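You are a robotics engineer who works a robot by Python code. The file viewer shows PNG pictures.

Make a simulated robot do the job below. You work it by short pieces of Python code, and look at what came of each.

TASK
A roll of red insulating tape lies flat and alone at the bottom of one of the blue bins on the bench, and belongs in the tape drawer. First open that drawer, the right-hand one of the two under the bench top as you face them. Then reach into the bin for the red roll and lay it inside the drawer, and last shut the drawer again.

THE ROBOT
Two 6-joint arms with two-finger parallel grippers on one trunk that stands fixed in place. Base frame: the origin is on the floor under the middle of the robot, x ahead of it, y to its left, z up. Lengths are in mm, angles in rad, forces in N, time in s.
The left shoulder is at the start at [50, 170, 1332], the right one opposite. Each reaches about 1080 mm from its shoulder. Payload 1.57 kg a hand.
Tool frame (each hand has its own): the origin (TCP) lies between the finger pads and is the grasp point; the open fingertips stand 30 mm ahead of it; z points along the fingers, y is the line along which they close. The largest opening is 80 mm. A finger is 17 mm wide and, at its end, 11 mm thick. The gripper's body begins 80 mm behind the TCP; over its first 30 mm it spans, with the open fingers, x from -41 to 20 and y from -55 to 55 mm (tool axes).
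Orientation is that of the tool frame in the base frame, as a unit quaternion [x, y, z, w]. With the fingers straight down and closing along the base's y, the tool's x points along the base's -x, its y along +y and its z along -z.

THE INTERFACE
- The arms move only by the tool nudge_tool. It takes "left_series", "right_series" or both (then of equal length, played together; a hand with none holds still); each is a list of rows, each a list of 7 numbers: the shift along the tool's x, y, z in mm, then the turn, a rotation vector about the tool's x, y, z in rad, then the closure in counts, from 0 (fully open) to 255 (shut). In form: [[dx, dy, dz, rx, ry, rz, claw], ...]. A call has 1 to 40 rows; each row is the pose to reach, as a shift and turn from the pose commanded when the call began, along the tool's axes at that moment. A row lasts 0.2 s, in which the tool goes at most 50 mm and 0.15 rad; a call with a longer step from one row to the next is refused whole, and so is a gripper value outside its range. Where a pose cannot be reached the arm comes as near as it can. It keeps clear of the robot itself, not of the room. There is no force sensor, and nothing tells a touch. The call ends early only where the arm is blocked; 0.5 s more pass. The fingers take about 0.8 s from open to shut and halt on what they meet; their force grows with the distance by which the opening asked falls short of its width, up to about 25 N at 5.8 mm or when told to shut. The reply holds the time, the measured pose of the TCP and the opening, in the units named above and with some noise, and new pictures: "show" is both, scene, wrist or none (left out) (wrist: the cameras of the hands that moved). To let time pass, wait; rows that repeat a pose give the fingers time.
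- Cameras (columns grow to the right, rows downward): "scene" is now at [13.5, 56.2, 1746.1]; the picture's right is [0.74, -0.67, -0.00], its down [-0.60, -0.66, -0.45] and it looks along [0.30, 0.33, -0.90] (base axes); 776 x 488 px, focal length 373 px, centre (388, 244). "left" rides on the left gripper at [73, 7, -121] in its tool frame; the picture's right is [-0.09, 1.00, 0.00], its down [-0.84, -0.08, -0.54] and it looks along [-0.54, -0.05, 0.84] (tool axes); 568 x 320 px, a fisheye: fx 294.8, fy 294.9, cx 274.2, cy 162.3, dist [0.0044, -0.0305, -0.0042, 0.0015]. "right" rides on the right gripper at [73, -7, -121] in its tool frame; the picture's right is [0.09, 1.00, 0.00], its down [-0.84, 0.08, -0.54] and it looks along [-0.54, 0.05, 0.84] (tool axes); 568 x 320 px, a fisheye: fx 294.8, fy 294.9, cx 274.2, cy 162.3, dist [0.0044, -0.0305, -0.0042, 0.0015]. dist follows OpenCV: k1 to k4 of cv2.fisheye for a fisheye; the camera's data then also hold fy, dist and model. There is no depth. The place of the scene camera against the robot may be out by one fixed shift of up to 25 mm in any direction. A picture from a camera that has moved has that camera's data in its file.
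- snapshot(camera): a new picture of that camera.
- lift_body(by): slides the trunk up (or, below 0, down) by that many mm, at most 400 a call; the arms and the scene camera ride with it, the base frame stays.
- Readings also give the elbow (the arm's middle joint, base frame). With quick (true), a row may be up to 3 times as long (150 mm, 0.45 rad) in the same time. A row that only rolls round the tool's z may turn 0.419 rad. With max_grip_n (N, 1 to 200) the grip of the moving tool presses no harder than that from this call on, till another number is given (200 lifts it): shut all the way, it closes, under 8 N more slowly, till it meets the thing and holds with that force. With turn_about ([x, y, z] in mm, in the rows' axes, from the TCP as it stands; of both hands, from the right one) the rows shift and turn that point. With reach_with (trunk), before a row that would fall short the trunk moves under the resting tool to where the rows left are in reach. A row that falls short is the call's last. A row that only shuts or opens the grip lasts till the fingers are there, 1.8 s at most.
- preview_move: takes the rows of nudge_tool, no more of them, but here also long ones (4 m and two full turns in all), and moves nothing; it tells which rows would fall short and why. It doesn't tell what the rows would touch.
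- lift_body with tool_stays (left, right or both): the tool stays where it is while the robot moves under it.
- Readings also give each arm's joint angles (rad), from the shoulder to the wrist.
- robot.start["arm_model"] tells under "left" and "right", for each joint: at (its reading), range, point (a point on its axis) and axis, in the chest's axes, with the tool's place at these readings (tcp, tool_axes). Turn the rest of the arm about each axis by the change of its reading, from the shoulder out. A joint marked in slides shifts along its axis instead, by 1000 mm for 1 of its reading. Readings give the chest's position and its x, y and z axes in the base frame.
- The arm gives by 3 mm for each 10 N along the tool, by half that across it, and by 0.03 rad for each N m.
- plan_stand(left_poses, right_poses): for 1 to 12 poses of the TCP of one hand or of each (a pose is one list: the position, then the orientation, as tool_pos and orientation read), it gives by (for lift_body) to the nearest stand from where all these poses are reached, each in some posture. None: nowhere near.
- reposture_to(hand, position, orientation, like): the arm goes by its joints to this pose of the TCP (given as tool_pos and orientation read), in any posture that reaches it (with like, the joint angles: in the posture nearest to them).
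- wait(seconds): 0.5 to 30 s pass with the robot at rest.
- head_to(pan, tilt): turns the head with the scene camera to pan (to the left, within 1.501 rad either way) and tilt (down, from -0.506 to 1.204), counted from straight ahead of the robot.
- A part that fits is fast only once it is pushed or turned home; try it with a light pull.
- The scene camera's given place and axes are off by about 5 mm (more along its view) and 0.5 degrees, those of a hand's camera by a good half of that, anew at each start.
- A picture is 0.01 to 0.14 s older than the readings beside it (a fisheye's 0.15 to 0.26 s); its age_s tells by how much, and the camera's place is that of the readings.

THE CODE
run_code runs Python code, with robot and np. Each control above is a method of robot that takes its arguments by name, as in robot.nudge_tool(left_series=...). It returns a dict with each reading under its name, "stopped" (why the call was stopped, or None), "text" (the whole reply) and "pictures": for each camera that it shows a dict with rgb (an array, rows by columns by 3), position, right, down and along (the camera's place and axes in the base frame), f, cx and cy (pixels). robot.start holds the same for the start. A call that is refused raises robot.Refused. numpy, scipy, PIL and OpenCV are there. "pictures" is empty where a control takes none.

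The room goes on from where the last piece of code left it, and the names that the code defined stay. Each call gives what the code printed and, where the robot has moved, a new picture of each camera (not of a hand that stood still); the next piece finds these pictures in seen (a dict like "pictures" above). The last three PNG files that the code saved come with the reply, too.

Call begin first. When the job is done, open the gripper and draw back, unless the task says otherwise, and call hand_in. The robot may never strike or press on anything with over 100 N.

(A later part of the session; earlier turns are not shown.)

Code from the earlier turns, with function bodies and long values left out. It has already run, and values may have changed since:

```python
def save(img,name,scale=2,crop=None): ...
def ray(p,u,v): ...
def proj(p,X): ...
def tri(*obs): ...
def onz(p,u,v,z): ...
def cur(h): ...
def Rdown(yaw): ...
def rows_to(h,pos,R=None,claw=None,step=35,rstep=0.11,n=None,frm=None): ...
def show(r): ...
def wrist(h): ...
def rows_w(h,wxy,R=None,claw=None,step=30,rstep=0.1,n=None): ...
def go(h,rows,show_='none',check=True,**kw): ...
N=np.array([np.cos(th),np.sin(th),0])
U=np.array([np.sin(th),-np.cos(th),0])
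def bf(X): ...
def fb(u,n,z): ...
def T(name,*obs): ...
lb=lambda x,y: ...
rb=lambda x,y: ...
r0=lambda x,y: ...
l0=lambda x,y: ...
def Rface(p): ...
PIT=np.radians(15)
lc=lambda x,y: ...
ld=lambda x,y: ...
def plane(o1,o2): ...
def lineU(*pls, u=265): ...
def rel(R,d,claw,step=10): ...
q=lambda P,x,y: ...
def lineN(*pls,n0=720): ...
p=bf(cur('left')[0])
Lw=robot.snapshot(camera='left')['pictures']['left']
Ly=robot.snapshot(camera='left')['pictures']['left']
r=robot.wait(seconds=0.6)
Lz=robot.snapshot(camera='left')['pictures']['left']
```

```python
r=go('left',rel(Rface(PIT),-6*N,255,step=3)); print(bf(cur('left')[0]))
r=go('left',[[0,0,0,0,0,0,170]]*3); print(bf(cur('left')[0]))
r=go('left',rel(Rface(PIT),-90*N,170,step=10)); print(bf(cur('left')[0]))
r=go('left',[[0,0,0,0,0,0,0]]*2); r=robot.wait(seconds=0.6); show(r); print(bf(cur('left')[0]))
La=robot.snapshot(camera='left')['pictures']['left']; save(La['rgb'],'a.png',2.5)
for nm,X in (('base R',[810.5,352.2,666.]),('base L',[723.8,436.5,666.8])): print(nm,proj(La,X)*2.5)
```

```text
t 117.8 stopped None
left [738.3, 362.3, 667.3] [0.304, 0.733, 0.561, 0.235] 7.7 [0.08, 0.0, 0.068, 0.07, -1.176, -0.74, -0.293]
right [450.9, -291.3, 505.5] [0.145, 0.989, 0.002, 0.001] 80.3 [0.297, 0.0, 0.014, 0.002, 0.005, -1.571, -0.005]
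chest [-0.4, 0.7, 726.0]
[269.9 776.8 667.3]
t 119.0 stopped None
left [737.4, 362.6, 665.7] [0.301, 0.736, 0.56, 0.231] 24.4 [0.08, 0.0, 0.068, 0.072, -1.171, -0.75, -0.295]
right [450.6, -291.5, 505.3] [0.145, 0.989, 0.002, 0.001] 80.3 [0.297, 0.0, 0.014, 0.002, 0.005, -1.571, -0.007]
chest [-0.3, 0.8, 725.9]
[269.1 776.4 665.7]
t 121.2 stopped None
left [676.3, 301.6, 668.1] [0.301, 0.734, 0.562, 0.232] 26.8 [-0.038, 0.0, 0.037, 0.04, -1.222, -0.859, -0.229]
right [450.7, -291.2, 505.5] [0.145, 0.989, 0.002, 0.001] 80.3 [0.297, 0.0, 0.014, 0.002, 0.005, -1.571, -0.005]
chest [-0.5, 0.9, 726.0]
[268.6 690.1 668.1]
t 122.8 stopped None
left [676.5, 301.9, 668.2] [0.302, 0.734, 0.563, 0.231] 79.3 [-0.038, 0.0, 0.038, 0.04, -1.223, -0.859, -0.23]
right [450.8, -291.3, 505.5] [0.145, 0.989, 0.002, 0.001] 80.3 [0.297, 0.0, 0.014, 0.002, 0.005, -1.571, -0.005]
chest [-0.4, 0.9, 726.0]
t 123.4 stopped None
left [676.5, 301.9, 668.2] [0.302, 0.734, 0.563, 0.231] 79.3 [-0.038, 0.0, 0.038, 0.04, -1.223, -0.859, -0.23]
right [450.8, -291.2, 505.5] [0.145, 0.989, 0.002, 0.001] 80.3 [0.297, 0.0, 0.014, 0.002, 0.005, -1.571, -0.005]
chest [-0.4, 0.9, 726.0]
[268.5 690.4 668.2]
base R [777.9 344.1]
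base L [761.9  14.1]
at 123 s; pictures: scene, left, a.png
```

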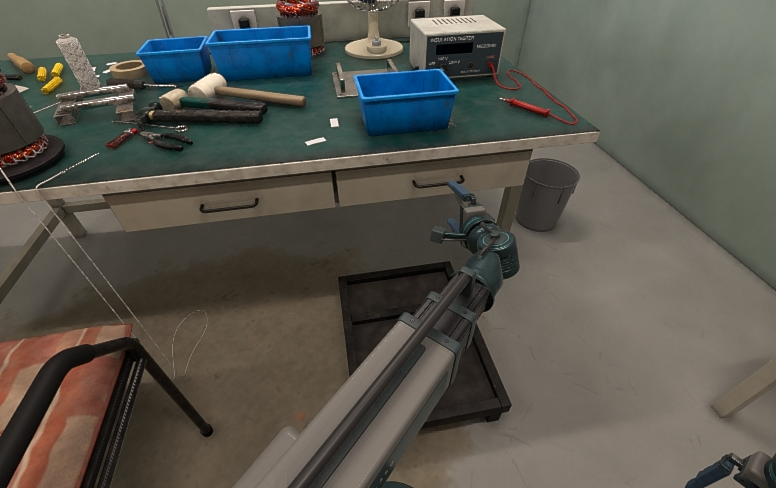

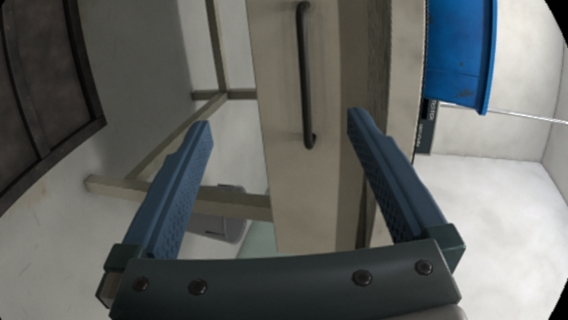

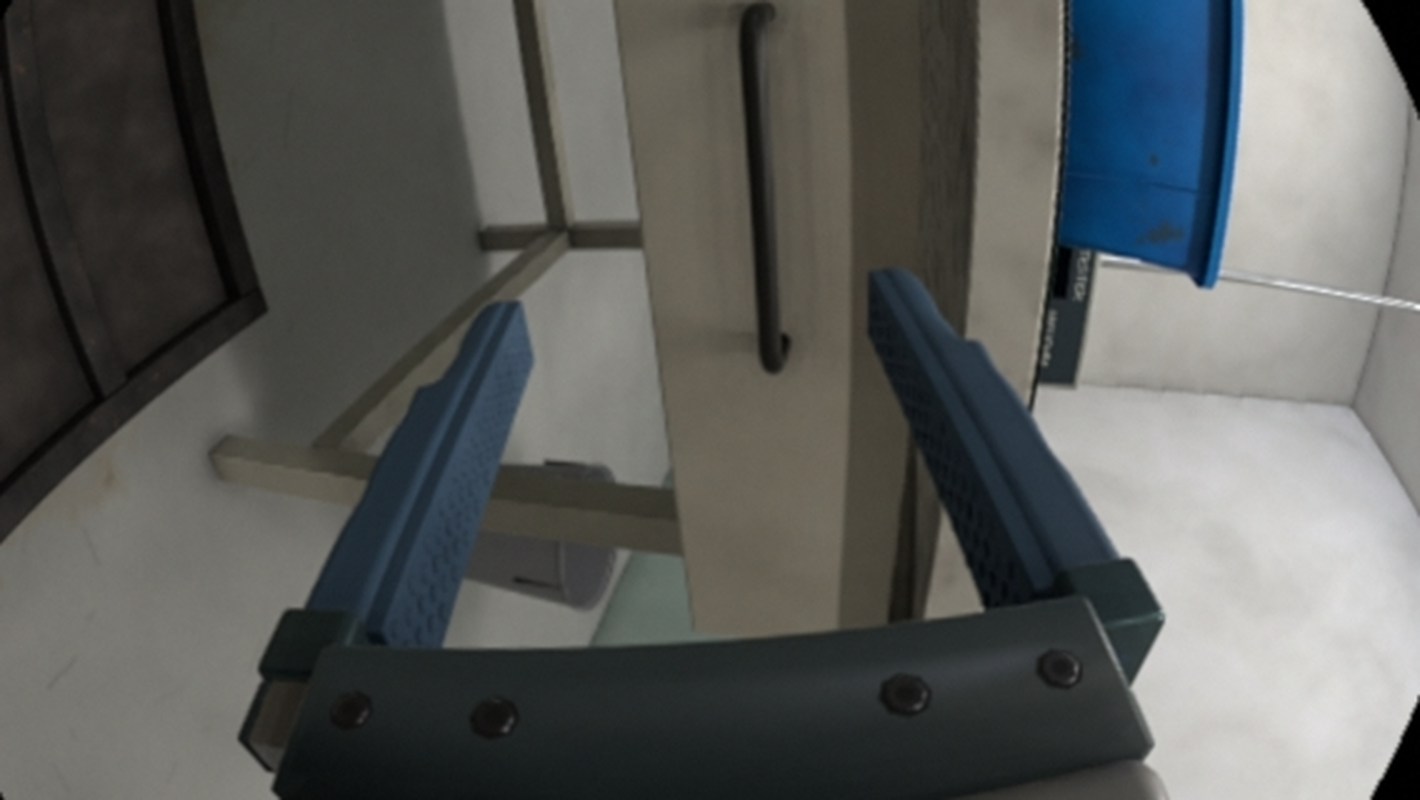

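```python
r=go('left',rel(Rface(PIT),-130*N+50*U,0,step=20)); print(bf(cur('left')[0]))
F0=robot.snapshot(camera='scene')['pictures']['scene']; save(F0['rgb'],'a.png',3,(80,50,620,290))
r=robot.lift_body(by=350); show(r)
r=robot.head_to(pan=0.75,tilt=0.9); show(r); save(r['pictures']['scene']['rgb'],'b.png',2)
```

```text
t 125.4 stopped None
left [622.6, 174.0, 667.6] [0.301, 0.734, 0.563, 0.231] 79.3 [-0.333, 0.0, 0.023, 0.024, -1.285, -1.14, -0.12]
right [450.7, -291.3, 505.5] [0.145, 0.989, 0.002, 0.001] 80.3 [0.297, 0.0, 0.014, 0.002, 0.005, -1.571, -0.005]
chest [-0.5, 0.8, 726.0]
[320.2 561.6 667.6]
t 129.9 stopped None
left [623.1, 174.5, 1018.1] [0.301, 0.734, 0.563, 0.231] 79.3 [-0.333, 0.0, 0.023, 0.024, -1.285, -1.14, -0.12]
right [448.2, -289.9, 855.0] [0.145, 0.989, 0.002, 0.001] 80.3 [0.297, 0.0, 0.014, 0.002, 0.005, -1.571, -0.005]
chest [0.6, -0.4, 1074.8]
t 131.0 stopped None
left [622.8, 174.4, 1018.1] [0.301, 0.734, 0.563, 0.231] 79.3 [-0.333, 0.0, 0.023, 0.024, -1.285, -1.14, -0.12]
right [448.2, -289.9, 855.1] [0.145, 0.989, 0.002, 0.001] 80.3 [0.297, 0.0, 0.014, 0.002, 0.005, -1.571, -0.005]
chest [0.6, -0.4, 1074.8]
at 131 s; pictures: scene, right, left, a.png, b.png
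```

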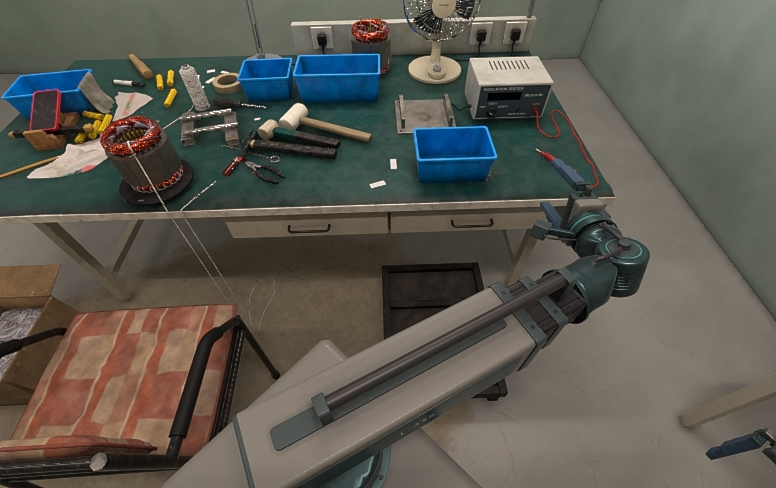

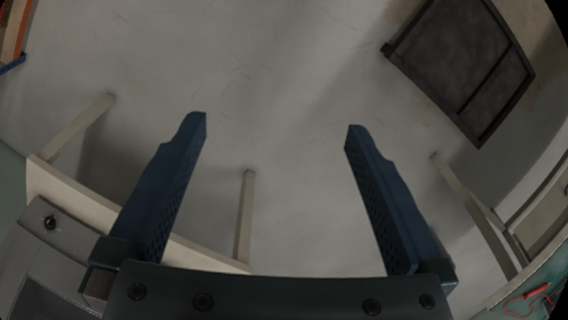

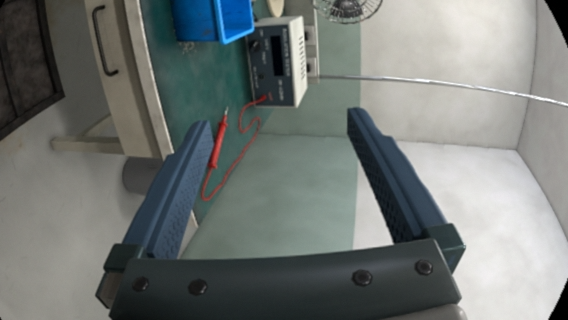

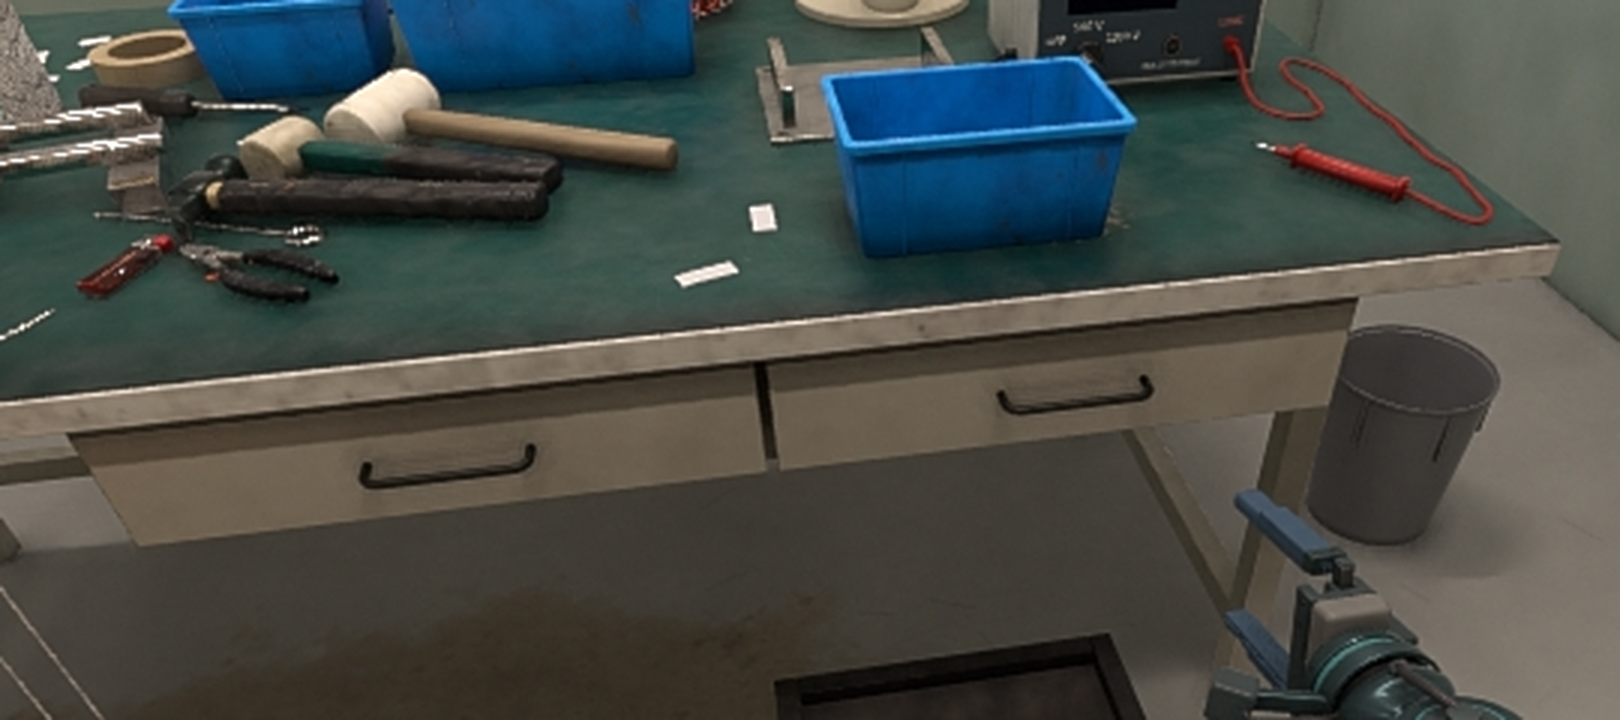

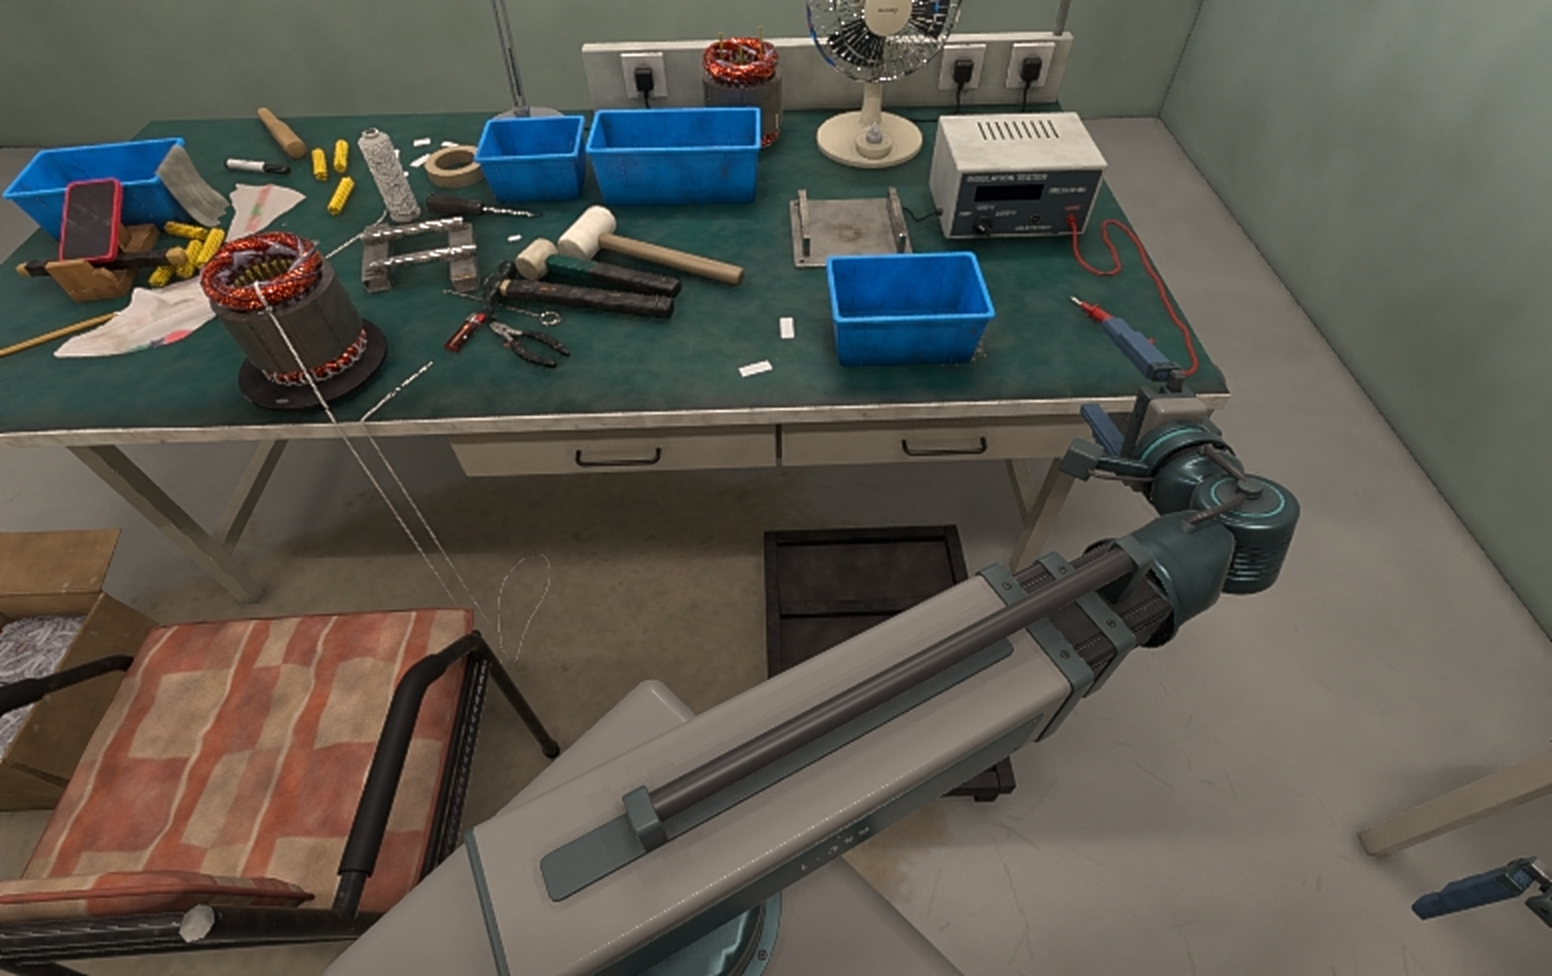

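Request:
hand_in()

```text
Handed in.
```

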